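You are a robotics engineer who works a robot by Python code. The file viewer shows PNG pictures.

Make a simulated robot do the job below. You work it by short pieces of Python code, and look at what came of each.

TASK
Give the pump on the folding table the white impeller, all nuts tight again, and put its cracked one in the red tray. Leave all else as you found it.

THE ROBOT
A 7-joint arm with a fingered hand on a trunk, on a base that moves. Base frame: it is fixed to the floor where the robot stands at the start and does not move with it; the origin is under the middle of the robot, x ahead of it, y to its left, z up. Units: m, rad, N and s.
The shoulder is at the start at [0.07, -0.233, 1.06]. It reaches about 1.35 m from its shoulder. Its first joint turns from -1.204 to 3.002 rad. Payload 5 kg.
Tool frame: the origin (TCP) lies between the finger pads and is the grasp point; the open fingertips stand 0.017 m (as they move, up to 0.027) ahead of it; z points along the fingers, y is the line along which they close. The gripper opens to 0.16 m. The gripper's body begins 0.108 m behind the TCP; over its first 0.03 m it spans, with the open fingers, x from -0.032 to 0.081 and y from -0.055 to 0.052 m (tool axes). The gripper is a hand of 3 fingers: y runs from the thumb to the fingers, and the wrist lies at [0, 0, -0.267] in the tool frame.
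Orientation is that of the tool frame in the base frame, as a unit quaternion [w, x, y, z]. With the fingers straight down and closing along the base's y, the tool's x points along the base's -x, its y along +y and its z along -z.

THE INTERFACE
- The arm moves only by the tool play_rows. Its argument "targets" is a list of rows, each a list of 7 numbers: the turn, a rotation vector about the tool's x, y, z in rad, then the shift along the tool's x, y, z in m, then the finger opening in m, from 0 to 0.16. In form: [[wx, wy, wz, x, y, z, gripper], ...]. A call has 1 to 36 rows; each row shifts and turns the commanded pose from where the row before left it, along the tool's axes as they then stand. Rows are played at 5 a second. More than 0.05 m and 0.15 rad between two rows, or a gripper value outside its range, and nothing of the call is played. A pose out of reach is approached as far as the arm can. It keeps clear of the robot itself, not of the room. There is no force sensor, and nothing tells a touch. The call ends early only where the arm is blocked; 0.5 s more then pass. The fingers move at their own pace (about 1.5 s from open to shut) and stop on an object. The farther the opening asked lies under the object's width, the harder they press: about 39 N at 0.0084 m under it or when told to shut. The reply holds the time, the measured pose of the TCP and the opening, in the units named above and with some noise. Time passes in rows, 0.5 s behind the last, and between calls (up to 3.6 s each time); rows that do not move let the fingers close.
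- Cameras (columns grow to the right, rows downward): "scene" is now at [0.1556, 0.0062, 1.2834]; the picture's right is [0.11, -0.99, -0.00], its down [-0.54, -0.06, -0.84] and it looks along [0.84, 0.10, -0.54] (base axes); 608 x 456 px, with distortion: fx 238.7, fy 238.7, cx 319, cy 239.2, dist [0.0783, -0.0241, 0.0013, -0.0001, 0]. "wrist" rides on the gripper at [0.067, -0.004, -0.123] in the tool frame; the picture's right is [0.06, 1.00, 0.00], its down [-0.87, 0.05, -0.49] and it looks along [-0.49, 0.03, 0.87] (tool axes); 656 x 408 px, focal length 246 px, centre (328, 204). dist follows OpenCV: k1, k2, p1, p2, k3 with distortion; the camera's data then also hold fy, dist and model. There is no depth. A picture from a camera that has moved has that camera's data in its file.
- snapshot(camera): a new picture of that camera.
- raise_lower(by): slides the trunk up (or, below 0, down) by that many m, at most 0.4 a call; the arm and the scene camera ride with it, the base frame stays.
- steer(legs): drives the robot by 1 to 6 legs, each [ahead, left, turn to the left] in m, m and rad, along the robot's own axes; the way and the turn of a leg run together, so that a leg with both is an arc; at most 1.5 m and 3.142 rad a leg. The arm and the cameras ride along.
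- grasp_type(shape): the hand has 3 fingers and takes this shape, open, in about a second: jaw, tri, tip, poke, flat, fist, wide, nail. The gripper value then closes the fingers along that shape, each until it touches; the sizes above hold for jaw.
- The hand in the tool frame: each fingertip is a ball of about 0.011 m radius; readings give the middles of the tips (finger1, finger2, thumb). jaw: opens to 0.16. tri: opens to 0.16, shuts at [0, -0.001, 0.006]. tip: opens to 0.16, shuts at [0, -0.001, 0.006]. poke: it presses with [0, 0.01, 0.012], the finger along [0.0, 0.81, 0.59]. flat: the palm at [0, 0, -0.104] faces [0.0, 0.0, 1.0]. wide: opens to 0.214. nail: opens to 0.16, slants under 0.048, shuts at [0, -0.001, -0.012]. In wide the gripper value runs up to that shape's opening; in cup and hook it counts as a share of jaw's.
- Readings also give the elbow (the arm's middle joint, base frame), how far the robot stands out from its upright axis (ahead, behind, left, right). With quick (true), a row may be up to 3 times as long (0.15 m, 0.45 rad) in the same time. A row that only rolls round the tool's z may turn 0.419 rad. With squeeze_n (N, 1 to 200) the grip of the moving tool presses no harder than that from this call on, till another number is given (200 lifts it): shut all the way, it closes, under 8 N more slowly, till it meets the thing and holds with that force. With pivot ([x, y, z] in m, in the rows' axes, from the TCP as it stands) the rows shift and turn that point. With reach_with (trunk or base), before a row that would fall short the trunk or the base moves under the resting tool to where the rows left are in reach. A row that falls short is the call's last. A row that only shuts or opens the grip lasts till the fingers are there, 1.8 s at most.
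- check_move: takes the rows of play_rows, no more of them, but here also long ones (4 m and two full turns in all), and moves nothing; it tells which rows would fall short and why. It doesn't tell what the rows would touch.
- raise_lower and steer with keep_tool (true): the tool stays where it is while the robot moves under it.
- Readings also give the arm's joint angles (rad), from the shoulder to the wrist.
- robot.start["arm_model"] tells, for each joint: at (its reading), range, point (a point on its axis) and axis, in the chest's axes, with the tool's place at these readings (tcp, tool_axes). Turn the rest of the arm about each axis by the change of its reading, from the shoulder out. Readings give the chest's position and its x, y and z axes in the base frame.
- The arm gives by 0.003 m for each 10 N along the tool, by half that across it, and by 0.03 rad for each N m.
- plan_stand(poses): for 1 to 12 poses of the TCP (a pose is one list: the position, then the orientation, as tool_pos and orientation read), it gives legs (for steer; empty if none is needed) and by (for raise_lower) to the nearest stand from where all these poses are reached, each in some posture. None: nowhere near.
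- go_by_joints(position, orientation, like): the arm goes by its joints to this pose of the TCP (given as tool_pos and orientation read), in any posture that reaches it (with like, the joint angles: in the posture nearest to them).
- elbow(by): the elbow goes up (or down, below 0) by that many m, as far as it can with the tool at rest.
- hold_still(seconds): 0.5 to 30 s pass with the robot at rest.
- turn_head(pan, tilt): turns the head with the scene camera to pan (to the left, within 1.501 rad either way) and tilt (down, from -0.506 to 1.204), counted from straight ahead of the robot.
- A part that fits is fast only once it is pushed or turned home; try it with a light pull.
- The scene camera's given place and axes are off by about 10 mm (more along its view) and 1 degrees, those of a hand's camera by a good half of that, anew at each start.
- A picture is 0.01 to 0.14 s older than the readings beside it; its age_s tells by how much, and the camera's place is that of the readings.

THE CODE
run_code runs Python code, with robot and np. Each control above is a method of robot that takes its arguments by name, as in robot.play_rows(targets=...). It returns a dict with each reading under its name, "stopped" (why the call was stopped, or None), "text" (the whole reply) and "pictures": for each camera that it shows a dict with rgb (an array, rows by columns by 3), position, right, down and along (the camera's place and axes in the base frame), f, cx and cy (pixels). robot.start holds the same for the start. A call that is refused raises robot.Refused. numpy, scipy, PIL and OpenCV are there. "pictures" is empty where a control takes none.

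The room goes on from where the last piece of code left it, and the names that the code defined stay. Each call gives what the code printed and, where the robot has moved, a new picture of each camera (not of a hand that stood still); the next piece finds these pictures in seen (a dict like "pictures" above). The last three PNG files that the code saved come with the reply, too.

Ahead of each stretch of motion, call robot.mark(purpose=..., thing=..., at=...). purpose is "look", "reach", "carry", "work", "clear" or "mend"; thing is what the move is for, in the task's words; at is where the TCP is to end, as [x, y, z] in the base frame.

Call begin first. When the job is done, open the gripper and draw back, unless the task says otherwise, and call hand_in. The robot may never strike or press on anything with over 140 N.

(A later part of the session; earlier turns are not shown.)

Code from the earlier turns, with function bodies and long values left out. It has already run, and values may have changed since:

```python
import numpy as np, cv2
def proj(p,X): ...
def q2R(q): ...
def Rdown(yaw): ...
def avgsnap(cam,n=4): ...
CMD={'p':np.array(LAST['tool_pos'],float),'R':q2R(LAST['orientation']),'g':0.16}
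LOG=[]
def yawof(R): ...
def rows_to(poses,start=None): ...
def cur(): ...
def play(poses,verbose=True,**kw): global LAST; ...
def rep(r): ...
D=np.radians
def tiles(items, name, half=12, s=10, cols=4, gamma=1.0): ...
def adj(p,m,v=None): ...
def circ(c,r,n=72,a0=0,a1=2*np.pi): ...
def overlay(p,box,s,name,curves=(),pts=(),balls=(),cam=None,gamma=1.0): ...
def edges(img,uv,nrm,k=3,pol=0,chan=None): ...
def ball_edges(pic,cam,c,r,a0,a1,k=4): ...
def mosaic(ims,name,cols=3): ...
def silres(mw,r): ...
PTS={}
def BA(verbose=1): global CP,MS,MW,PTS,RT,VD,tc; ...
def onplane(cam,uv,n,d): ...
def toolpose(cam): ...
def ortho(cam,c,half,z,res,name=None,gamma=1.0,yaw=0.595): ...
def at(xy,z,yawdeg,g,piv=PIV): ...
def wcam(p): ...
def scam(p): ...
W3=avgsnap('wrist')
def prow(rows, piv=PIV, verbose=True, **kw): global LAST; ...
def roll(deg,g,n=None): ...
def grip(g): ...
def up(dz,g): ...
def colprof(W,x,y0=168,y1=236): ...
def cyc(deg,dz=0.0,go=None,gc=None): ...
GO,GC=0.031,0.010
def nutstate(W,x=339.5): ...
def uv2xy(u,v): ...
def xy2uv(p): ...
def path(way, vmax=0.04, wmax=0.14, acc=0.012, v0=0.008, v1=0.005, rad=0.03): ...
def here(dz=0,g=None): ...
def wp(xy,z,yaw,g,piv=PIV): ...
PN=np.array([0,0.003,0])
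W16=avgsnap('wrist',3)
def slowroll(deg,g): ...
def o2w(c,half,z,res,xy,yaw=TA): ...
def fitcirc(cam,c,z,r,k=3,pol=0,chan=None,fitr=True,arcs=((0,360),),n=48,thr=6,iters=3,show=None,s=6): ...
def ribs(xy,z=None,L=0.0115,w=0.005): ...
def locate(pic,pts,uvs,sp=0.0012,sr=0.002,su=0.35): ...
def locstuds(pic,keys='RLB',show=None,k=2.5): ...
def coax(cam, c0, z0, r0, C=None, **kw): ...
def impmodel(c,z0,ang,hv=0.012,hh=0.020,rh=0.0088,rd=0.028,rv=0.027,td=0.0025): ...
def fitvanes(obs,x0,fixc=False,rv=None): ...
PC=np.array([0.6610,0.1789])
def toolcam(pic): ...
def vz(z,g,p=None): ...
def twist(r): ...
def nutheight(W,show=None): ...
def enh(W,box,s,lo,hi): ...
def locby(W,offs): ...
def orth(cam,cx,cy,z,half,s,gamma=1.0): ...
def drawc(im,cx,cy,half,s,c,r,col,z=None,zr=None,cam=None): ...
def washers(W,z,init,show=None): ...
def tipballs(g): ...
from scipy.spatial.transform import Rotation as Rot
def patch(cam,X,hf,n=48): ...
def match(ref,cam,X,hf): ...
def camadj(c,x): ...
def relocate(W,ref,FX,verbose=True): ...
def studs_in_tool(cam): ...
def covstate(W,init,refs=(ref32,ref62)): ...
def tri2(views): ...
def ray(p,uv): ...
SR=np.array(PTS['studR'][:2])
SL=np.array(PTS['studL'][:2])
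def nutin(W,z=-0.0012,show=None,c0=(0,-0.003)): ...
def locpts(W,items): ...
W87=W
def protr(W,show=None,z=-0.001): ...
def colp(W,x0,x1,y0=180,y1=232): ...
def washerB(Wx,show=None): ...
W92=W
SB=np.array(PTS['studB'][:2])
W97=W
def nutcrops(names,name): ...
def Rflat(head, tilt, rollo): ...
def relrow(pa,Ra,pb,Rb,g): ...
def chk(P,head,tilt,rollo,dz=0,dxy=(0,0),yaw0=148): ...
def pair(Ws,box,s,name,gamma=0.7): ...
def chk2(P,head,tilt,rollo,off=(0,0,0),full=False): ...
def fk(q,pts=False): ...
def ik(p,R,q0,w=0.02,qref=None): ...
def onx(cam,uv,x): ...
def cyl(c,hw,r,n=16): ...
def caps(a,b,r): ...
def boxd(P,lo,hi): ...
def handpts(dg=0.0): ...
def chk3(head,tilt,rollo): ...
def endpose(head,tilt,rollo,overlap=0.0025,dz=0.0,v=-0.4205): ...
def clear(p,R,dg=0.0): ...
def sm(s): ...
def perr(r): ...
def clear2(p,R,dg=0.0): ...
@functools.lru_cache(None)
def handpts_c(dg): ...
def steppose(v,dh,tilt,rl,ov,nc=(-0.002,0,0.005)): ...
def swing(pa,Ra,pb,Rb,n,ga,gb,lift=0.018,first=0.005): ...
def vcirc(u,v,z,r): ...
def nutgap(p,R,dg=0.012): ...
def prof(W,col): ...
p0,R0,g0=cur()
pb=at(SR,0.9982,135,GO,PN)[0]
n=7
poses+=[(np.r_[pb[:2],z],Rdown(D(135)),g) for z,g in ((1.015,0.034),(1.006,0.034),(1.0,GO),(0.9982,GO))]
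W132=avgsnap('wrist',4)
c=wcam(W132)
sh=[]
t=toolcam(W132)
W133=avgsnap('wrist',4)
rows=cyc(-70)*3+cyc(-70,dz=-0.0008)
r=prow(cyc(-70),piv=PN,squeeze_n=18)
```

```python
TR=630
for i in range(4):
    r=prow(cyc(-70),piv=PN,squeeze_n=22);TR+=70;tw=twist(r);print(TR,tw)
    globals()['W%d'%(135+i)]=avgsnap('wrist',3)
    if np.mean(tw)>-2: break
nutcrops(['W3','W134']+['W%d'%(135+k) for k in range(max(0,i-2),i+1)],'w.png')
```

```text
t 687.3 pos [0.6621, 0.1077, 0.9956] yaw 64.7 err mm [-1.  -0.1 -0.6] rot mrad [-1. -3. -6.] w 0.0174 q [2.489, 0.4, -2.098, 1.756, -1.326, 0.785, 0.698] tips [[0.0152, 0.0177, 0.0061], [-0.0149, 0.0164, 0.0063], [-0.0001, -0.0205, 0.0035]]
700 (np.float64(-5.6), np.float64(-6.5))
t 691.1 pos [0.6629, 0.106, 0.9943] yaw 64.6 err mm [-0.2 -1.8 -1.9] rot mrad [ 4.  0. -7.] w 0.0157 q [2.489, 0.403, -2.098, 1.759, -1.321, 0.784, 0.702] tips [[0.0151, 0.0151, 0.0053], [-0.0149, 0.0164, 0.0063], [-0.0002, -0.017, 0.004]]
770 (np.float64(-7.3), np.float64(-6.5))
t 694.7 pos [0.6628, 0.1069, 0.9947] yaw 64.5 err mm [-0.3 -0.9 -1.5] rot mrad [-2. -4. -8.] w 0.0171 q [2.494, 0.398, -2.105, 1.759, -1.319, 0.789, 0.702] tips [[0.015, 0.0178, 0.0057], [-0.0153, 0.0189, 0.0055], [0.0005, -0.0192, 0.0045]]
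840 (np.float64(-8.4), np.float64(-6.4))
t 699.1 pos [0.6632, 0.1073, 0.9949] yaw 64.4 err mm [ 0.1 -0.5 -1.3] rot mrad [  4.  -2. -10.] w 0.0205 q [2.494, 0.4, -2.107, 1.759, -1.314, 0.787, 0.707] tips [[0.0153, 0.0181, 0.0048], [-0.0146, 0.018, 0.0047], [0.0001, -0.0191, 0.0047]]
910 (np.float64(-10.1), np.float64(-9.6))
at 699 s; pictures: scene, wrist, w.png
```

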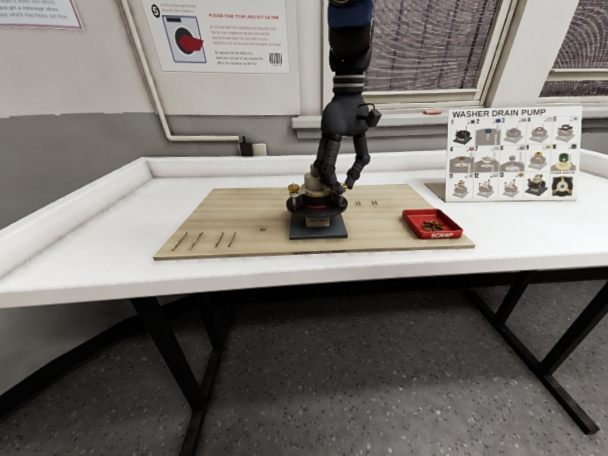

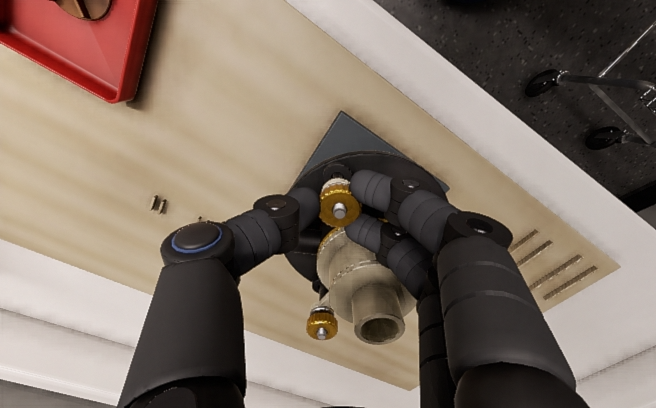

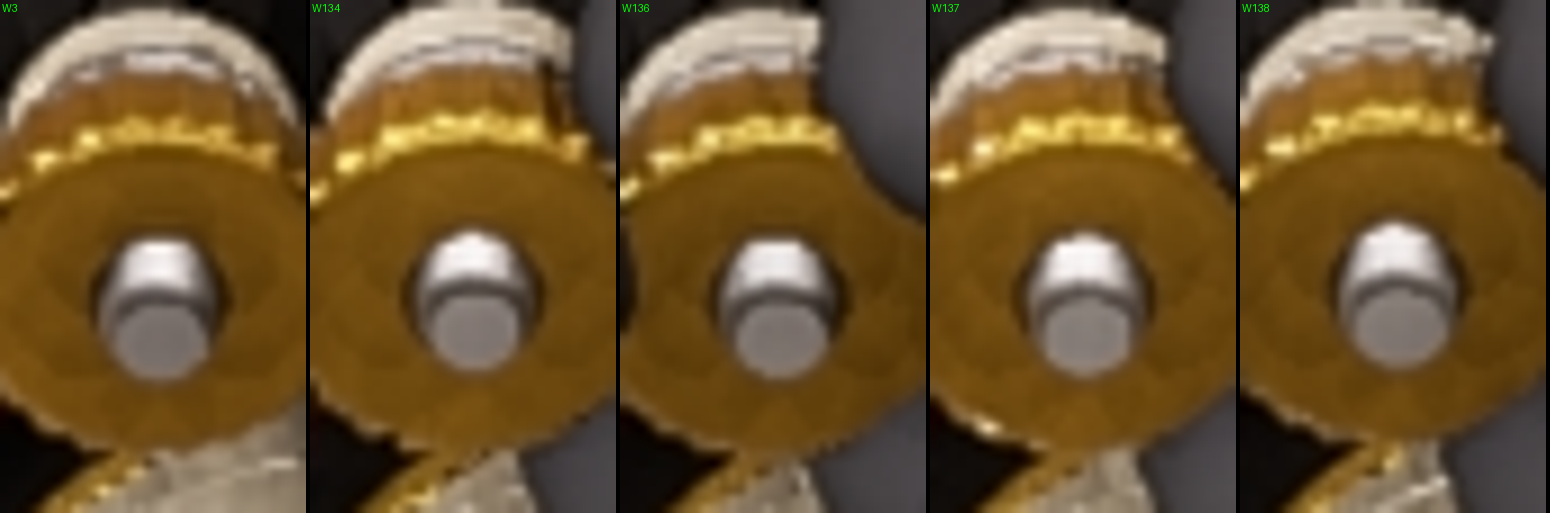

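```python
def spout(W,show=None):
    c=wcam(W)
    f=fitcirc(c,PTS['top'][:2],1.0304,0.0118,k=4,show=show)
    return c,f
for k in ('W3','W79','W131','W132','W133','W134','W135','W136','W137','W138'):
    sh=[];c,f=spout(globals()[k],sh)
    fr=fitcirc(c,SR,0.9996,0.0031,k=3) if k!='W79' else (np.zeros(2),0)
    print(k,np.round(f[0],4),round(f[1],4),f[2],np.round(fr[0],4),round(fr[1],4),np.round((f[0]-fr[0])*1000,1))
mosaic(sh,'a.png')
pair([W133,W138],(290,220,430,360),5,'w.png')
```

```text
W3 [0.6606 0.1794] 0.0119 48 [0.6604 0.1086] 0.0036 [ 0.2 70.8]
W79 [0.6598 0.1783] 0.0118 30 [0. 0.] 0 [659.8 178.3]
W131 [0.659  0.1788] 0.0118 48 [0.6594 0.1089] 0.0032 [-0.3 69.9]
W132 [0.6613 0.1796] 0.0122 43 [0.6615 0.1091] 0.003 [-0.2 70.5]
W133 [0.6595 0.1792] 0.0117 48 [0.6597 0.1097] 0.0029 [-0.2 69.5]
W134 [0.6608 0.1834] 0.0126 48 [0.6608 0.1108] 0.003 [-0.  72.5]
W135 [0.6589 0.1788] 0.0119 48 [0.6591 0.1091] 0.003 [-0.2 69.7]
W136 [0.6616 0.1805] 0.0123 48 [0.6603 0.1094] 0.003 [ 1.3 71. ]
W137 [0.6625 0.18  ] 0.0121 48 [0.6614 0.1086] 0.0035 [ 1.1 71.4]
W138 [0.6625 0.1798] 0.0121 48 [0.6611 0.1091] 0.0036 [ 1.4 70.8]
at 699 s; pictures: a.png, w.png
```

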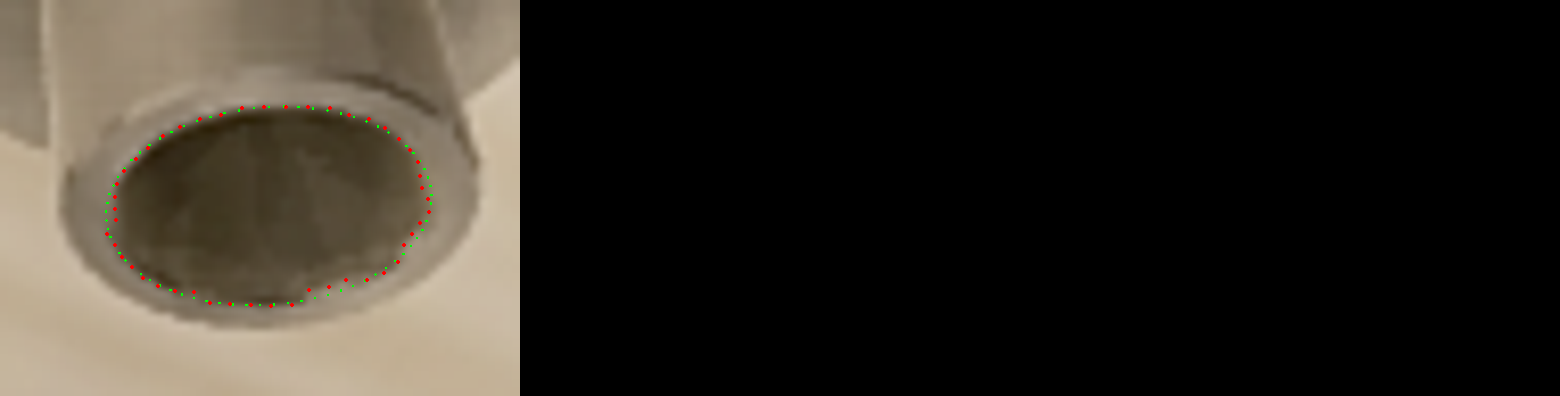

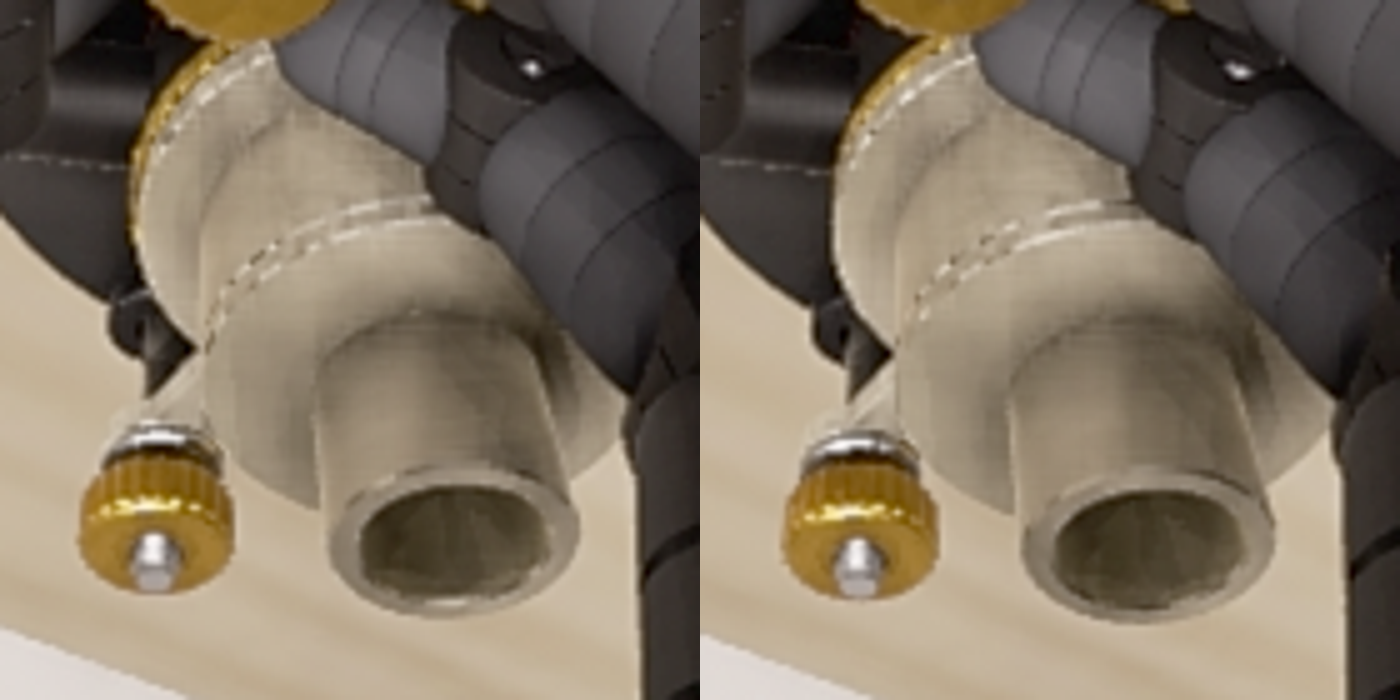

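```python
def shift(Wa,Wb,box,s=8):
    g=lambda W:cv2.resize(np.asarray(W['rgb']).astype(np.float32),None,fx=1,fy=1)
    A=g(Wa);Bm=g(Wb);x0,y0,x1,y1=box
    T=A[y0:y1,x0:x1];T=(T-T.mean((0,1)))
    def f(d):
        M=np.array([[1,0,x0+d[0]],[0,1,y0+d[1]]],np.float32)
        P=cv2.warpAffine(Bm,M,(x1-x0,y1-y0),flags=cv2.INTER_CUBIC|cv2.WARP_INVERSE_MAP);P=P-P.mean((0,1))
        return (P*(np.linalg.norm(T)/np.linalg.norm(P))-T).ravel()
    best=min(((np.sum(f((dx,dy))**2),dx,dy) for dx in np.arange(-4,4.1,0.5) for dy in np.arange(-4,4.1,0.5)))
    best=min(((np.sum(f((best[1]+dx,best[2]+dy))**2),best[1]+dx,best[2]+dy) for dx in np.arange(-.5,.51,0.1) for dy in np.arange(-.5,.51,0.1)))
    return np.round(best[1:],1)
BX={'nutB':(304,316,340,342),'studR':(332,204,347,221),'dish':(284,245,315,283),'flange':(322,230,345,250),'flangeL':(316,262,330,288),'bodytop':(332,258,372,290),'spout':(354,312,408,346)}
for k in ('W134','W135','W136','W137','W138'):
    print(k,{n:shift(W133,globals()[k],b).tolist() for n,b in BX.items()})
pair([W133,W135,W138],(300,215,370,345),7,'w.png')
```

```text
W134 {'nutB': [1.4, 1.5], 'studR': [0.9, 0.5], 'dish': [1.0, 1.1], 'flange': [1.3, 0.5], 'flangeL': [1.0, 0.8], 'bodytop': [1.5, 0.8], 'spout': [1.8, 1.5]}
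W135 {'nutB': [-0.3, 1.9], 'studR': [-0.3, -0.0], 'dish': [-0.5, 1.3], 'flange': [-0.1, 0.6], 'flangeL': [-0.4, 1.1], 'bodytop': [0.6, 0.6], 'spout': [0.1, 1.7]}
W136 {'nutB': [0.4, 2.2], 'studR': [0.3, 1.6], 'dish': [0.2, 2.0], 'flange': [-0.5, 1.5], 'flangeL': [-0.7, 2.3], 'bodytop': [0.5, 1.5], 'spout': [-1.0, 2.5]}
W137 {'nutB': [0.3, 2.2], 'studR': [-0.0, 1.0], 'dish': [0.3, 2.0], 'flange': [0.5, 0.5], 'flangeL': [-0.7, 2.3], 'bodytop': [0.7, 0.8], 'spout': [-1.3, 2.2]}
W138 {'nutB': [0.8, 1.2], 'studR': [0.2, 0.2], 'dish': [0.4, 1.0], 'flange': [0.4, 0.1], 'flangeL': [-0.4, 1.3], 'bodytop': [0.3, 0.2], 'spout': [-0.8, 1.1]}
at 699 s; pictures: w.png
```

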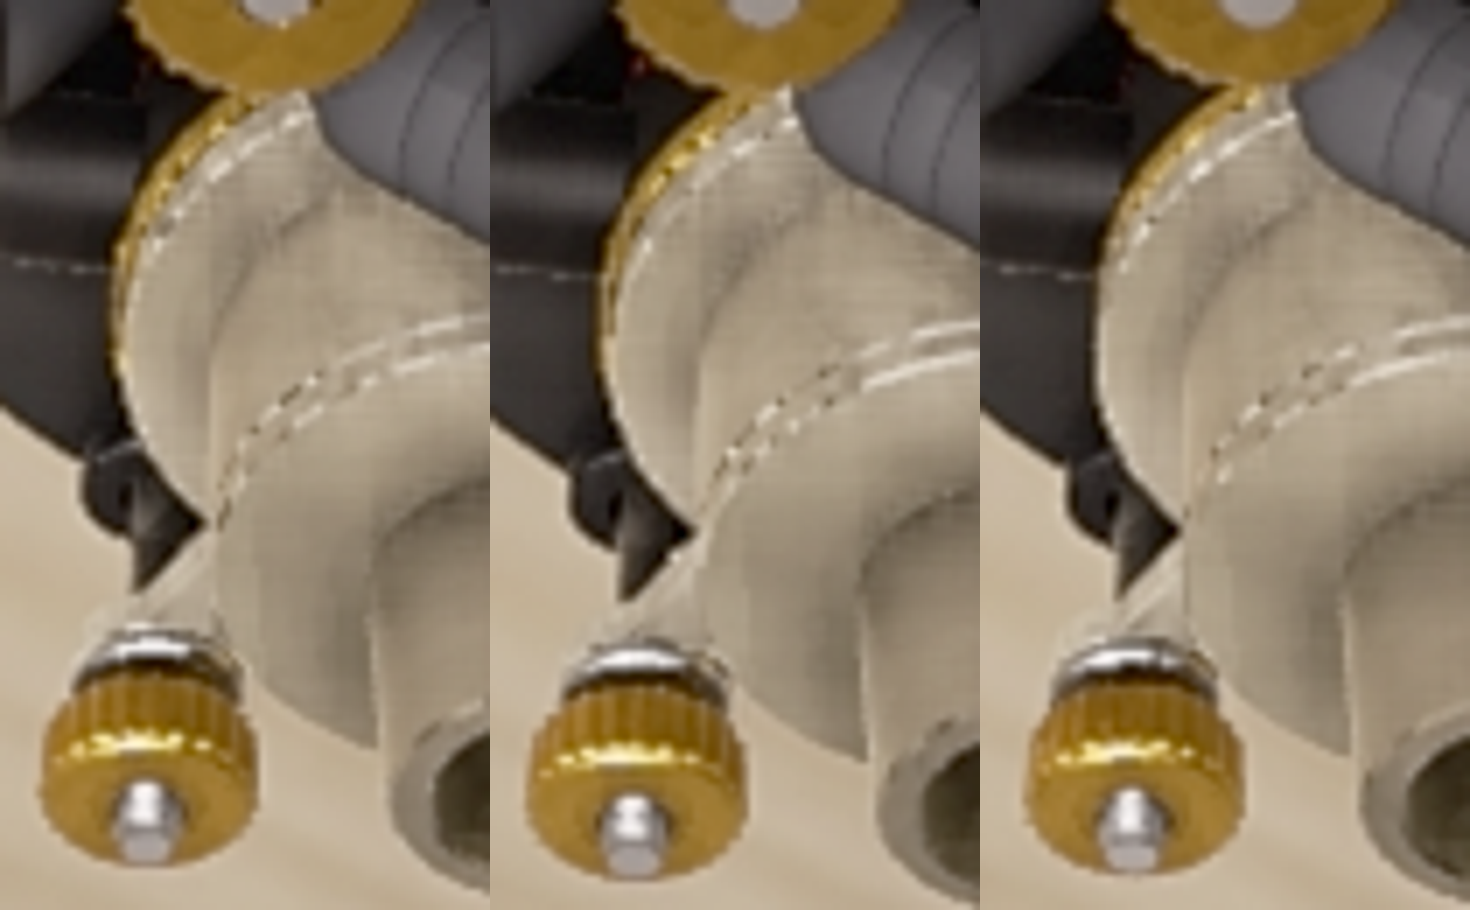

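```python
for i in range(2):
    r=prow(cyc(-70,dz=0.0009 if i==0 else 0),piv=PN,squeeze_n=25);TR+=70;tw=twist(r);print(TR,tw)
    Wk=globals()['W%d'%(139+i)]=avgsnap('wrist',3)
    print({n:shift(W133,Wk,b).tolist() for n,b in BX.items()})
    if np.mean(tw)>-3: break
nutcrops(['W3','W137','W138']+['W%d'%(139+k) for k in range(0,i+1)],'w.png')
```

```text
t 703.2 pos [0.6634, 0.1082, 0.9952] yaw 64.3 err mm [ 0.3  0.4 -1.9] rot mrad [  5.  -4. -13.] w 0.0171 q [2.478, 0.408, -2.08, 1.756, -1.339, 0.777, 0.702] tips [[0.0155, 0.0186, 0.0066], [-0.015, 0.0177, 0.0057], [0.0, -0.0192, 0.004]]
980 (np.float64(-12.8), np.float64(-10.6))
{'nutB': [1.3, -0.0], 'studR': [0.3, -1.1], 'dish': [0.7, 0.1], 'flange': [-0.3, -0.3], 'flangeL': [-0.0, 0.3], 'bodytop': [-1.6, -0.5], 'spout': [-0.6, -0.7]}
t 707.5 pos [0.6636, 0.1068, 0.9962] yaw 64.4 err mm [ 0.5 -1.  -0.9] rot mrad [  3.  -1. -10.] w 0.0193 q [2.487, 0.403, -2.094, 1.758, -1.326, 0.784, 0.702] tips [[0.0142, 0.0181, 0.0048], [-0.015, 0.0194, 0.0059], [0.0, -0.0192, 0.004]]
1050 (np.float64(-10.1), np.float64(-9.8))
{'nutB': [0.8, 1.2], 'studR': [0.1, 0.9], 'dish': [0.3, 1.1], 'flange': [0.6, -0.1], 'flangeL': [-0.5, 1.4], 'bodytop': [-0.3, 0.3], 'spout': [-1.3, 0.6]}
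at 708 s; pictures: scene, wrist, w.png
```

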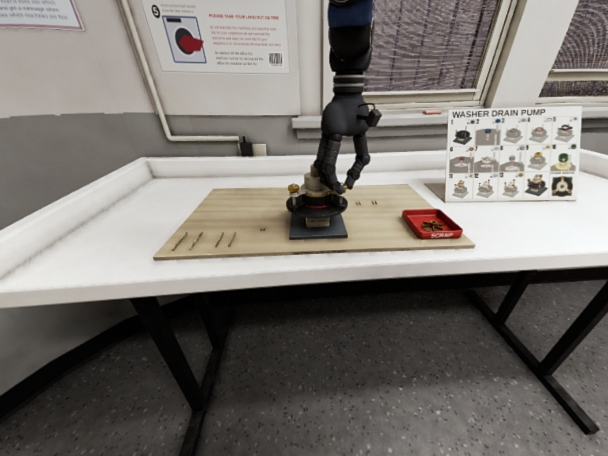

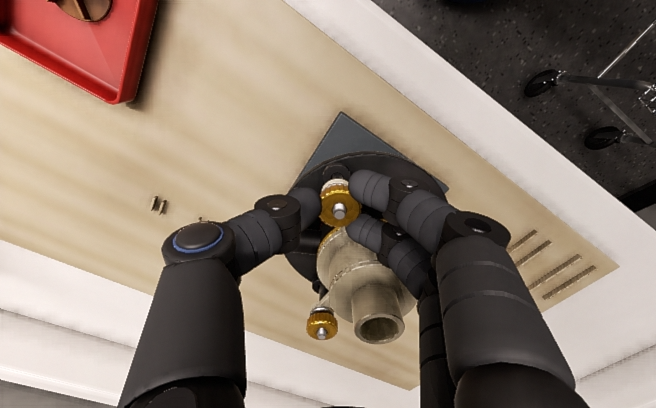

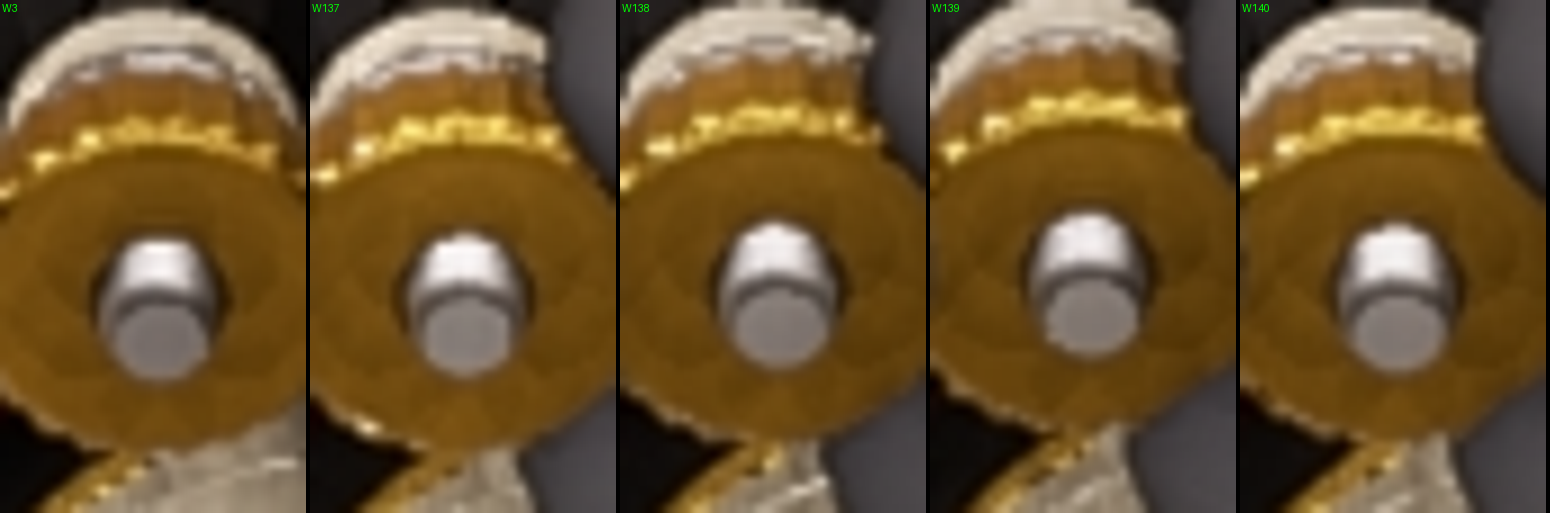

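```python
from scipy.ndimage import map_coordinates
def colprof(W,x,y0=176,y1=236,hw=1.5):
    ys=np.arange(y0,y1,0.05);a=np.asarray(W['rgb']).astype(float)
    xs=np.linspace(x-hw,x+hw,5)
    return ys,np.stack([np.mean([map_coordinates(a[...,k],[ys,np.full_like(ys,xx)],order=3) for xx in xs],0) for k in range(3)],1)
def protr(W,verbose=False):
    a=np.asarray(W['rgb']).astype(float)
    # stud = low saturation blob inside the brass face
    sub=a[198:226,328:352];sat=(sub[...,0]-sub[...,2])/(sub[...,0]+1)
    m=np.clip((0.6-sat)/0.3,0,1)*(sub[...,2]>40);yy,xx=np.mgrid[198:226,328:352]
    m*=np.hypot(xx-339.5,yy-211.5)<11
    x=(m*xx).sum()/m.sum()
    ys,P=colprof(W,x)
    b=P[:,2];yc=(m*yy).sum()/m.sum()
    lo=np.median(b[(ys>yc+10.5)&(ys<yc+13)]);hi=np.median(b[(ys>yc+2)&(ys<yc+6)])
    i=np.where((ys>yc+4)&(b<(lo+hi)/2))[0][0];tipfar=ys[i]
    # far edge of the brass face: saturation falls
    s=(P[:,0]-P[:,2]);f=np.median(s[(ys>tipfar+2)&(ys<tipfar+5)])
    d=np.gradient(P,axis=0);e=np.linalg.norm(d,axis=1);w=(ys>tipfar+5.5)&(ys<tipfar+14);nutfar=ys[w][np.argmax(e[w])]
    w=(ys>yc-21)&(ys<yc-12);near=ys[w][np.argmin(d[w,0]+d[w,1])]
    w=(ys>yc-11)&(ys<yc-4);bore=ys[w][np.argmax(d[w,2])]
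    return np.round([x,near,bore,tipfar,nutfar,tipfar-near,tipfar-bore,nutfar-tipfar],2)
for k in ['W3','W132','W133','W134','W135','W136','W137','W138','W139','W140','W16','W17','W84','W85','W86','W87','W88','W89','W90','W91','W92','W23','W97','W98','W99']:
    try: print(k,protr(globals()[k]))
    except Exception as e: print(k,e)
for i,(cm,rr) in enumerate(LOG[:45]):
    p,R,g=cm
    print(i,rr['t'],np.round(p,4),round(np.degrees(yawof(R))),g,rr['gripper_width'],np.round(Rot.from_matrix(q2R(rr['orientation'])@R.T).as_rotvec()[2]*1000,1))
```

```text
W3 [339.05 193.5  204.4  219.8  227.4   26.3   15.4    7.6 ]
W132 [338.18 191.9  203.45 216.7  227.65  24.8   13.25  10.95]
W133 [338.57 193.5  203.95 218.   227.6   24.5   14.05   9.6 ]
W134 [339.6  193.1  203.55 218.7  230.4   25.6   15.15  11.7 ]
W135 [338.46 192.55 203.4  218.4  229.55  25.85  15.    11.15]
W136 [338.87 193.55 204.4  219.55 230.4   26.    15.15  10.85]
W137 [338.78 193.5  204.05 219.25 230.55  25.75  15.2   11.3 ]
W138 [339.03 192.25 202.55 218.3  226.65  26.05  15.75   8.35]
W139 [338.95 190.6  201.45 216.95 226.05  26.35  15.5    9.1 ]
W140 [338.8 192.5 202.8 218.8 226.5  26.3  16.    7.7]
W16 [340.01 189.75 202.45 217.85 226.35  28.1   15.4    8.5 ]
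W17 [339.64 191.85 205.5  219.5  227.8   27.65  14.     8.3 ]
W84 [337.11 192.9  208.2  216.65 228.45  23.75   8.45  11.8 ]
W85 [340.21 194.55 205.55 218.95 229.15  24.4   13.4   10.2 ]
W86 [337.93 194.4  205.05 219.85 228.3   25.45  14.8    8.45]
W87 [340.07 194.5  205.6  220.85 229.4   26.35  15.25   8.55]
W88 [340.05 193.65 205.5  220.55 228.45  26.9   15.05   7.9 ]
W89 [339.58 194.6  205.45 221.05 228.65  26.45  15.6    7.6 ]
W90 [339.04 193.15 205.3  220.8  228.4   27.65  15.5    7.6 ]
W91 [339.57 193.4  204.55 220.75 228.35  27.35  16.2    7.6 ]
W92 [338.46 192.6  205.   219.1  227.5   26.5   14.1    8.4 ]
W23 [337.   191.15 202.8  216.75 224.75  25.6   13.95   8.  ]
W97 [340.46 194.8  208.6  217.3  228.65  22.5    8.7   11.35]
W98 [340.07 199.85 205.55 217.55 228.15  17.7   12.    10.6 ]
W99 [338.73 199.6  207.65 221.75 229.7   22.15  14.1    7.95]
0 4.9 [0.668 0.111 1.06 ] 70 0.06 0.0575 3.7
1 7.9 [0.663  0.1084 0.9955] 67 0.036 0.0359 -1.7
2 9.2 [0.6628 0.1084 0.9955] 67 0.01 0.019 -1.7
3 11.6 [0.6625 0.1105 0.9955] 133 0.01 0.0193 4.0
4 19.4 [0.6624 0.1106 0.9973] 135 0.01 0.0197 1.4
5 30.8 [0.6624 0.1106 0.9967] 135 0.01 0.0177 4.0
6 31.4 [0.6624 0.1106 0.9997] 135 0.01 0.0175 -3.1
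7 42.9 [0.6624 0.1106 1.0001] 135 0.01 0.018 3.2
8 54.0 [0.6626 0.1097 1.001 ] 135 0.01 0.0189 5.8
9 65.7 [0.6626 0.1097 1.0019] 135 0.01 0.0173 5.8
10 66.4 [0.6626 0.1097 1.0059] 135 0.01 0.0173 5.8
11 69.5 [0.8205 0.024  0.888 ] 124 0.01 0.0163 3.6
12 70.5 [0.8191 0.0351 0.8745] 124 0.01 0.0185 3.6
13 71.8 [0.8191 0.0361 0.8793] 124 0.036 0.0374 3.6
14 75.5 [0.5977 0.205  0.996 ] 118 0.038 0.0387 -0.1
15 78.0 [0.5948 0.2065 0.996 ] -174 0.01 0.0208 -0.7
16 90.0 [0.5948 0.2065 0.9969] -174 0.01 0.0201 1.3
17 101.7 [0.5948 0.2065 0.9978] -174 0.01 0.0204 1.3
18 113.3 [0.5948 0.2065 0.9987] -174 0.01 0.0179 3.3
19 125.0 [0.5948 0.2065 1.0025] -174 0.01 0.0163 3.3
20 129.3 [0.5948 0.2065 1.0037] -174 0.01 0.0171 -4.7
21 133.3 [0.8617 0.1416 0.897 ] 124 0.01 0.0171 0.9
22 134.4 [0.8612 0.1419 0.8825] 124 0.01 0.0171 0.9
23 135.5 [0.8612 0.1419 0.8825] 124 0.036 0.0357 0.9
24 138.8 [0.7177 0.222  0.9965] -169 0.038 0.037 -1.6
25 141.3 [0.7157 0.2205 0.9965] -100 0.01 0.02 -2.4
26 152.8 [0.7157 0.2205 0.9974] -100 0.01 0.0164 3.2
27 163.8 [0.7157 0.2205 0.9983] -100 0.01 0.0161 6.0
28 175.4 [0.7157 0.2205 0.9992] -100 0.01 0.0179 7.5
29 187.1 [0.7157 0.2205 1.0001] -100 0.01 0.0182 3.2
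30 191.2 [0.7157 0.2205 1.0043] -100 0.01 0.0155 0.4
31 195.8 [0.8303 0.1881 0.896 ] 150 0.01 0.0173 1.6
32 196.9 [0.8313 0.1894 0.882 ] 150 0.01 0.0174 1.6
33 198.0 [0.8313 0.1894 0.882 ] 150 0.036 0.0373 1.6
34 202.1 [0.6624 0.1767 1.06  ] 35 0.044 0.043 0.4
35 204.3 [0.6624 0.1767 1.029 ] 35 0.012 0.0274 0.4
36 205.5 [0.6624 0.1767 1.042 ] 35 0.012 0.0258 0.4
37 207.5 [0.6624 0.1767 1.084 ] 35 0.012 0.0249 0.4
38 211.4 [0.6923 0.4045 0.927 ] 35 0.012 0.025 0.4
39 212.7 [0.6923 0.4045 0.9175] 35 0.012 0.0233 -1.5
40 214.1 [0.6923 0.4045 0.9187] 35 0.044 0.0446 -3.4
41 217.1 [0.6621 0.1765 1.035 ] 29 0.066 0.0649 -0.7
42 219.5 [0.6614 0.1778 0.998 ] 29 0.034 0.0435 1.3
43 221.3 [0.6614 0.1778 1.045 ] 29 0.034 0.0417 1.3
44 224.6 [0.5469 0.4408 0.8875] 33 0.034 0.0414 -6.5
at 708 s; pictures: none, as the robot has not moved
```

```python
items=[]
for k in ('W3','W133','W138','W140'):
    c=wcam(globals()[k]);u=proj(c,np.r_[SB,0.99])[0]
    d=shift(W133,globals()[k],BX['nutB']) if k!='W3' else None
    items.append((globals()[k],(322+d[0],321+d[1]) if d is not None else u,k))
    print(k,u,d)
tiles(items,'a.png',half=22,s=8,gamma=0.7)
pair([W3,W140],(280,160,430,360),5,'w.png')
```

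```text
W3 [316.0471 326.8925] None
W133 [319.9584 325.647 ] [-0. -0.]
W138 [322.308  326.4441] [0.8 1.2]
W140 [321.5565 326.039 ] [0.8 1.2]
at 708 s; pictures: a.png, w.png
```

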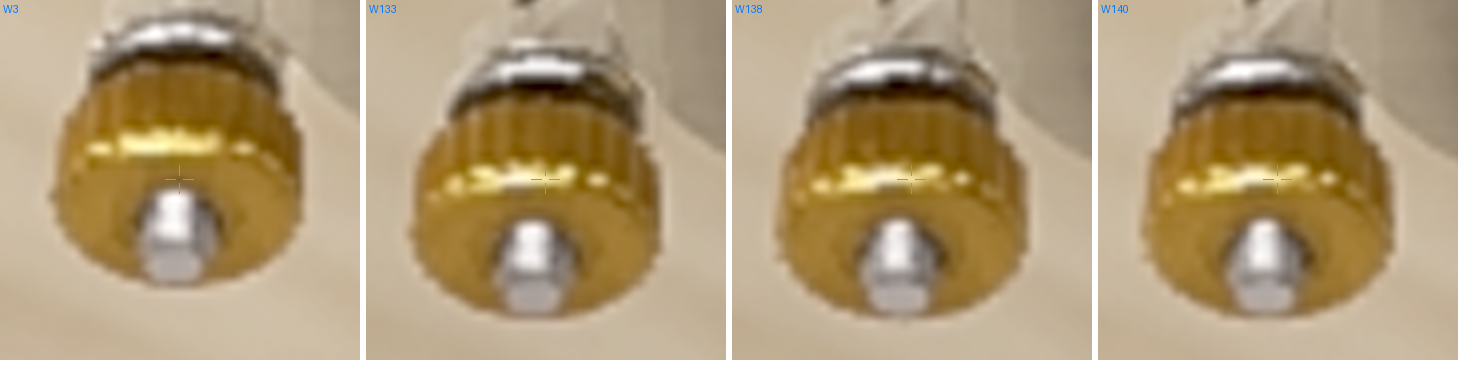

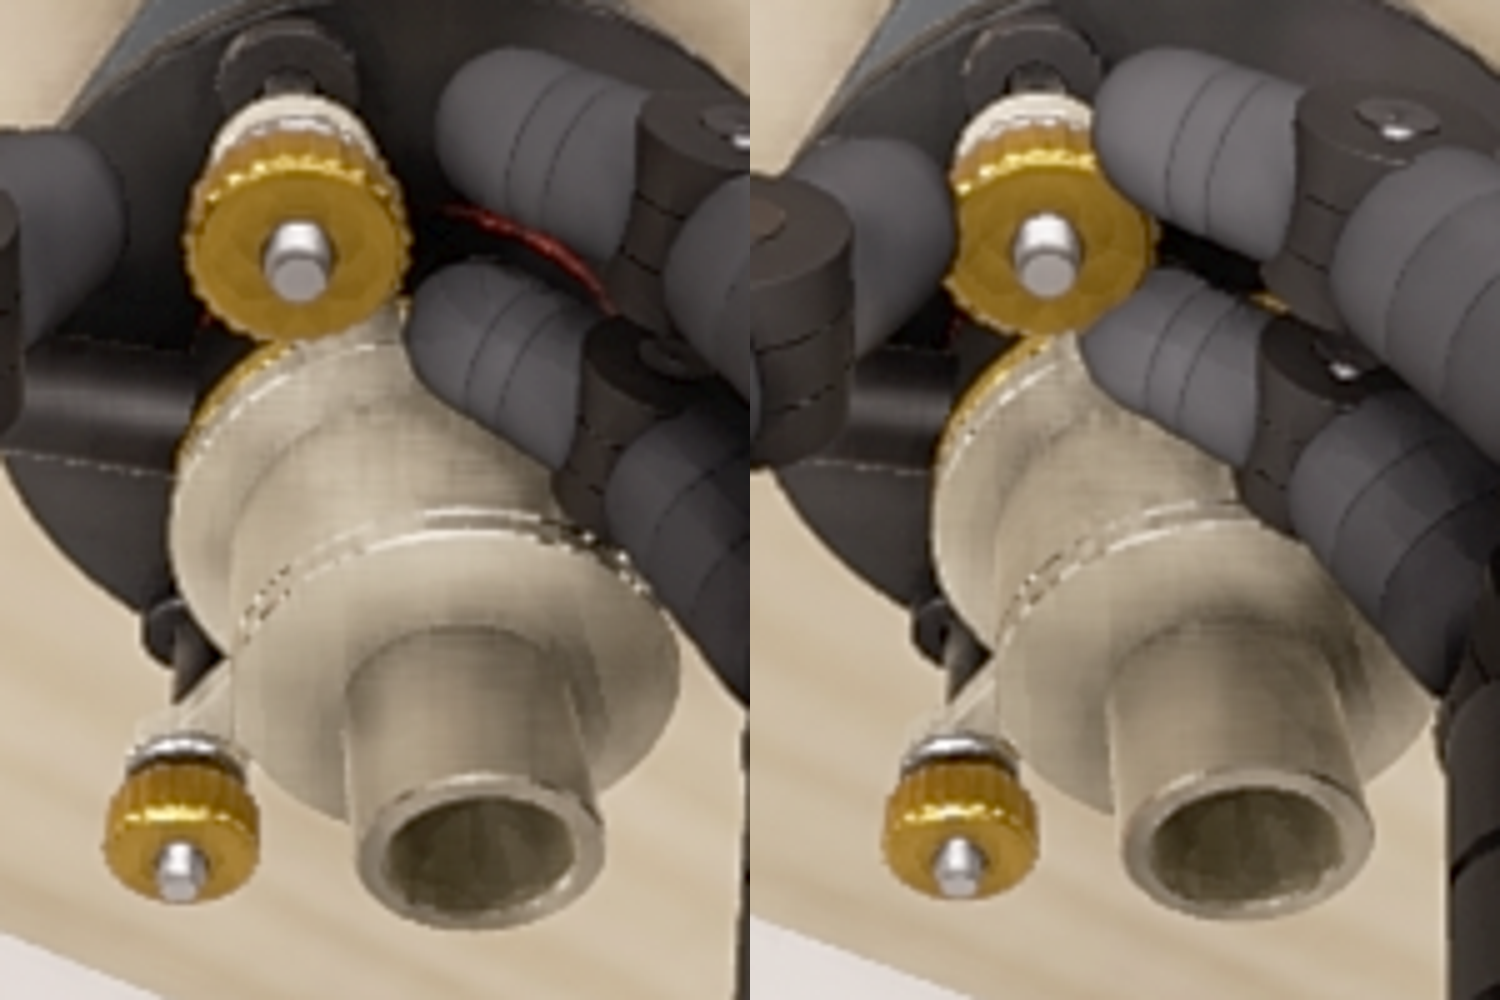

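```python
r=prow(grip(GO)+roll(70,GO)+grip(GC),piv=PN,squeeze_n=25);print(twist(r));Wa=avgsnap('wrist',3)
r=prow(roll(-70,GC),piv=PN,squeeze_n=25);TR+=70;print(TR,twist(r))
W141=avgsnap('wrist',3);print(protr(W141))
print({n:shift(W133,W141,b).tolist() for n,b in BX.items()})
pair([Wa,W141],(310,175,370,235),12,'w.png')
```

```text
t 710.8 pos [0.6624, 0.1114, 0.9962] yaw 134.6 err mm [-0.1  0.2 -0.9] rot mrad [-2.  1. -8.] w 0.0202 q [2.592, 0.333, -2.267, 1.772, -1.127, 0.867, -0.461] tips [[0.0155, 0.0176, 0.0066], [-0.0156, 0.0177, 0.0059], [0.0001, -0.0201, 0.0044]]
(np.float64(-7.6), np.float64(-6.1))
t 711.9 pos [0.662, 0.1079, 0.9962] yaw 64.8 err mm [-1.1  0.1 -0.9] rot mrad [ 2. -3. -3.] w 0.0186 q [2.492, 0.401, -2.098, 1.759, -1.323, 0.784, 0.696] tips [[0.0149, 0.0166, 0.0049], [-0.015, 0.0197, 0.0066], [0.0002, -0.0193, 0.0038]]
1120 (np.float64(-2.8), np.float64(-1.7))
[338.55 192.55 202.65 218.65 231.65  26.1   16.    13.  ]
{'nutB': [-0.3, 0.5], 'studR': [-0.1, 0.9], 'dish': [-0.0, 0.7], 'flange': [0.4, -0.4], 'flangeL': [-1.2, 1.1], 'bodytop': [-1.4, 0.1], 'spout': [-2.7, 0.1]}
at 712 s; pictures: scene, wrist, w.png
```

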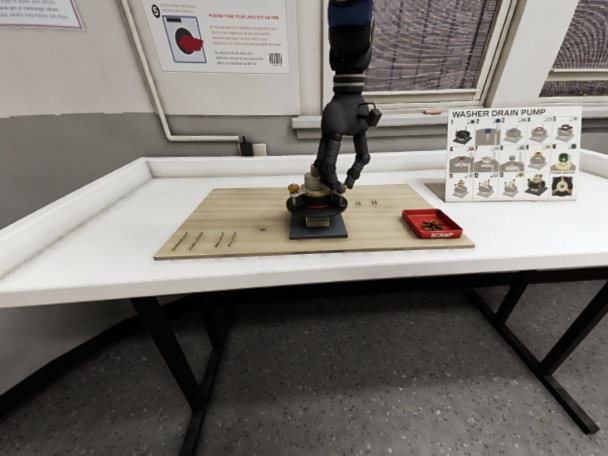

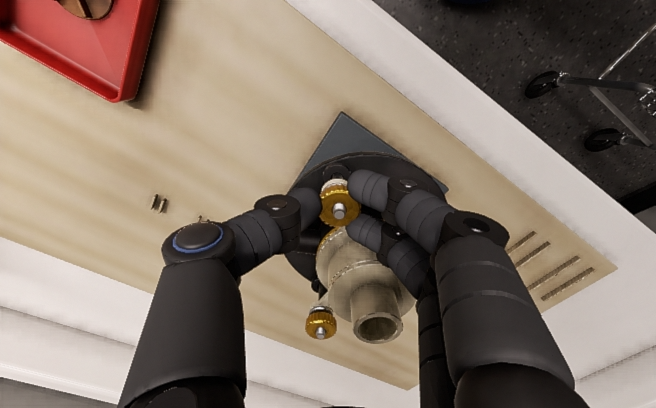

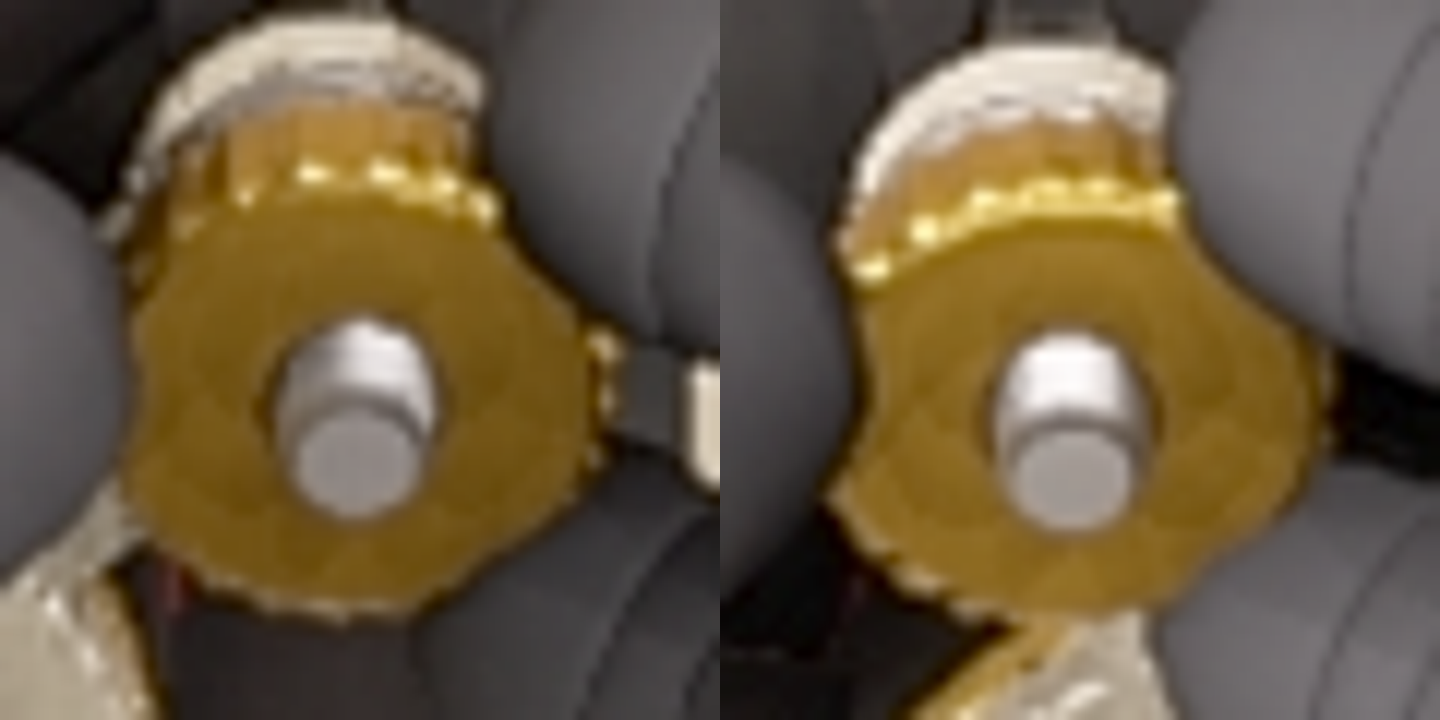

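```python
def goto_nut(S,yaw,z=0.9966,g=0.036,via=None):
    p0,y0,_=here();pb=at(S,z,yaw,g,PN)[0]
    robot.mark(purpose='reach',thing='brass cover nut',at=[float(x) for x in pb])
    mid=(p0+pb)/2;o=mid[:2]-PC[:2];mid=np.r_[mid[:2]+o/np.linalg.norm(o)*0.012,1.072]
    way=[(p0,y0,g),(np.r_[p0[:2],1.03],y0+0.04*(yaw-y0),g),(np.r_[p0[:2]*0.85+pb[:2]*0.15,1.066],y0+0.2*(yaw-y0),g),(mid,y0+0.5*(yaw-y0),g),(np.r_[p0[:2]*0.12+pb[:2]*0.88,1.064],y0+0.85*(yaw-y0),g),(np.r_[pb[:2],1.03],yaw,g),(pb,yaw,g)]
    return [(p0,CMD['R'].copy(),g)]+path(way,vmax=0.035,wmax=0.145,acc=0.009,v0=0.006,v1=0.003,rad=0.02)
poses=goto_nut(SL,186)
print(len(poses));print([(np.round(p,3).tolist(),round(np.degrees(yawof(R)))) for p,R,g in poses])
ck=robot.check_move(targets=rows_to(poses))['text'];print(ck)
if ck.startswith('every'):
    r=play(poses,squeeze_n=25);print(twist(r))
    W142=avgsnap('wrist',4);print(protr(W142));pair([W16,W92,W142],(298,170,378,250),6,'w.png')
```

```text
21
[([0.663, 0.108, 0.997], 65), ([0.663, 0.108, 1.003], 66), ([0.663, 0.108, 1.017], 68), ([0.661, 0.11, 1.036], 73), ([0.657, 0.116, 1.05], 81), ([0.653, 0.122, 1.064], 89), ([0.646, 0.128, 1.067], 97), ([0.638, 0.134, 1.069], 105), ([0.631, 0.141, 1.07], 113), ([0.623, 0.147, 1.071], 121), ([0.618, 0.154, 1.071], 129), ([0.615, 0.162, 1.07], 137), ([0.612, 0.171, 1.068], 145), ([0.609, 0.179, 1.067], 153), ([0.606, 0.187, 1.065], 161), ([0.602, 0.195, 1.06], 169), ([0.599, 0.2, 1.046], 177), ([0.596, 0.205, 1.031], -176), ([0.595, 0.206, 1.011], -174), ([0.595, 0.206, 1.0], -174), ([0.595, 0.206, 0.997], -174)]
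every row is in reach
fingertips at the last pose, as now bent (base frame): [[0.612, 0.191, 0.991], [0.583, 0.186, 0.989], [0.594, 0.226, 0.991]]
t 717.5 pos [0.5958, 0.2067, 0.9957] yaw -174.4 err mm [ 0.9  0.8 -0.9] rot mrad [ 4. -4. -7.] w 0.0351 q [2.559, 0.185, -2.196, 1.702, -1.058, 0.897, -1.197] tips [[0.015, 0.0291, 0.0059], [-0.0152, 0.0284, 0.0071], [-0.0001, -0.0299, 0.0046]]
(np.float64(-6.7), np.float64(-4.9))
[339.   192.9  205.45 219.25 227.5   26.35  13.8    8.25]
at 718 s; pictures: scene, wrist, w.png
```

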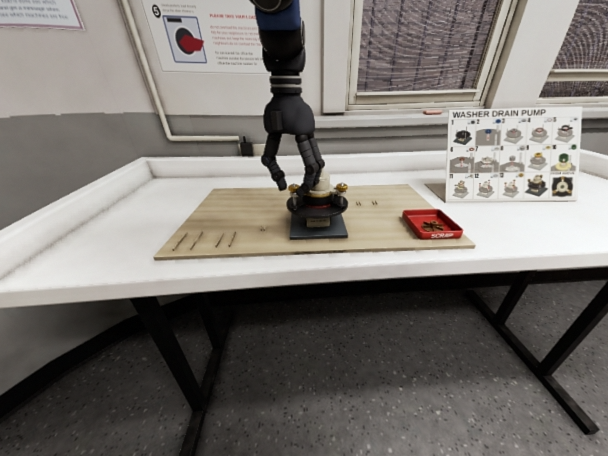

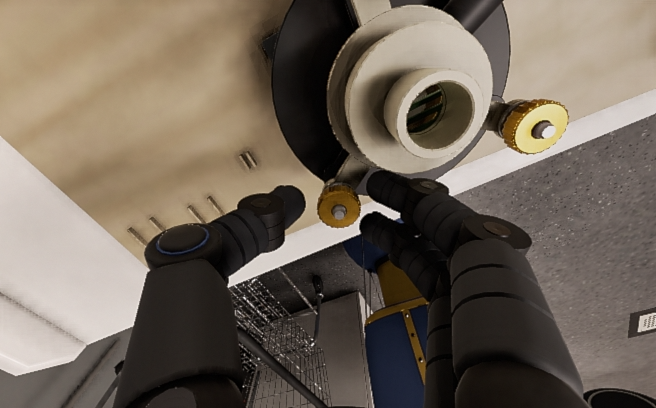

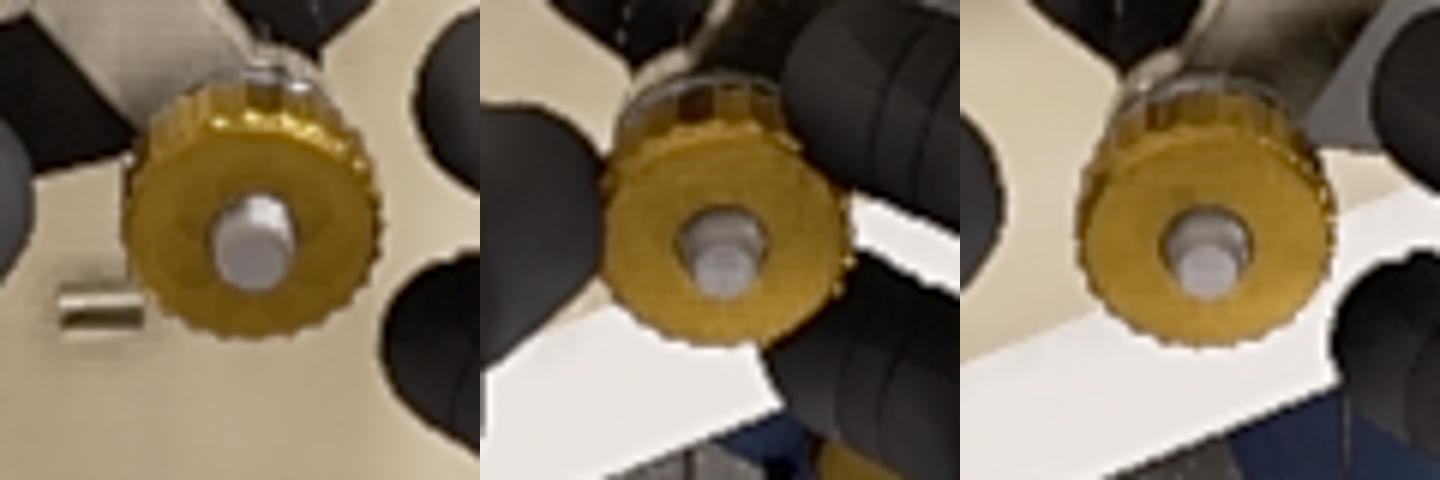

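```python
robot.mark(purpose='work',thing='brass cover nut',at=[float(x) for x in at(SL,0.9966,116,GC,PN)[0]])
r=prow(grip(GC)+roll(-70,GC),piv=PN,squeeze_n=25);TL=980;print(TL,twist(r))
W143=avgsnap('wrist',3);print(protr(W143));pair([W16,W87,W143],(298,170,378,250),6,'w.png')
for k in ('W16','W85','W86','W87','W88','W89','W90','W91','W143'):
    c=wcam(globals()[k]);f=fitcirc(c,PTS['top'][:2],1.0304,0.0118,k=12);fr=fitcirc(c,SL,0.9996,0.0031,k=3,arcs=((100,260),),fitr=False);print(k,np.round(f[0],4),round(f[1],4),f[2],np.round(fr[0],4))
```

```text
t 719.2 pos [0.5993, 0.2045, 0.9957] yaw 116.0 err mm [ 1.4  0.3 -0.9] rot mrad [ 4. -0. -0.] w 0.0121 q [2.454, 0.239, -2.035, 1.672, -1.274, 0.817, -0.07] tips [[0.0151, 0.0159, 0.0047], [-0.0156, 0.0177, 0.0077], [-0.0003, -0.016, 0.0038]]
980 (np.float64(-0.2), np.float64(-0.5))
[340.19 193.5  204.2  219.7  227.45  26.2   15.5    7.75]
W16 [0.6605 0.1792] 0.0118 48 [0.5958 0.2033]
W85 [0.6586 0.1787] 0.012 48 [0.5941 0.2031]
W86 [0.6599 0.179 ] 0.0121 48 [0.5944 0.2035]
W87 [0.66   0.1799] 0.012 48 [0.5951 0.2043]
W88 [0.6606 0.179 ] 0.012 48 [0.5953 0.2028]
W89 [0.66   0.1795] 0.012 48 [0.5952 0.2027]
W90 [0.6589 0.1809] 0.0121 48 [0.5944 0.204 ]
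W91 [0.6596 0.181 ] 0.0122 48 [0.595  0.2034]
W143 [0.6606 0.1792] 0.012 48 [0.5941 0.2038]
at 719 s; pictures: scene, wrist, w.png
```

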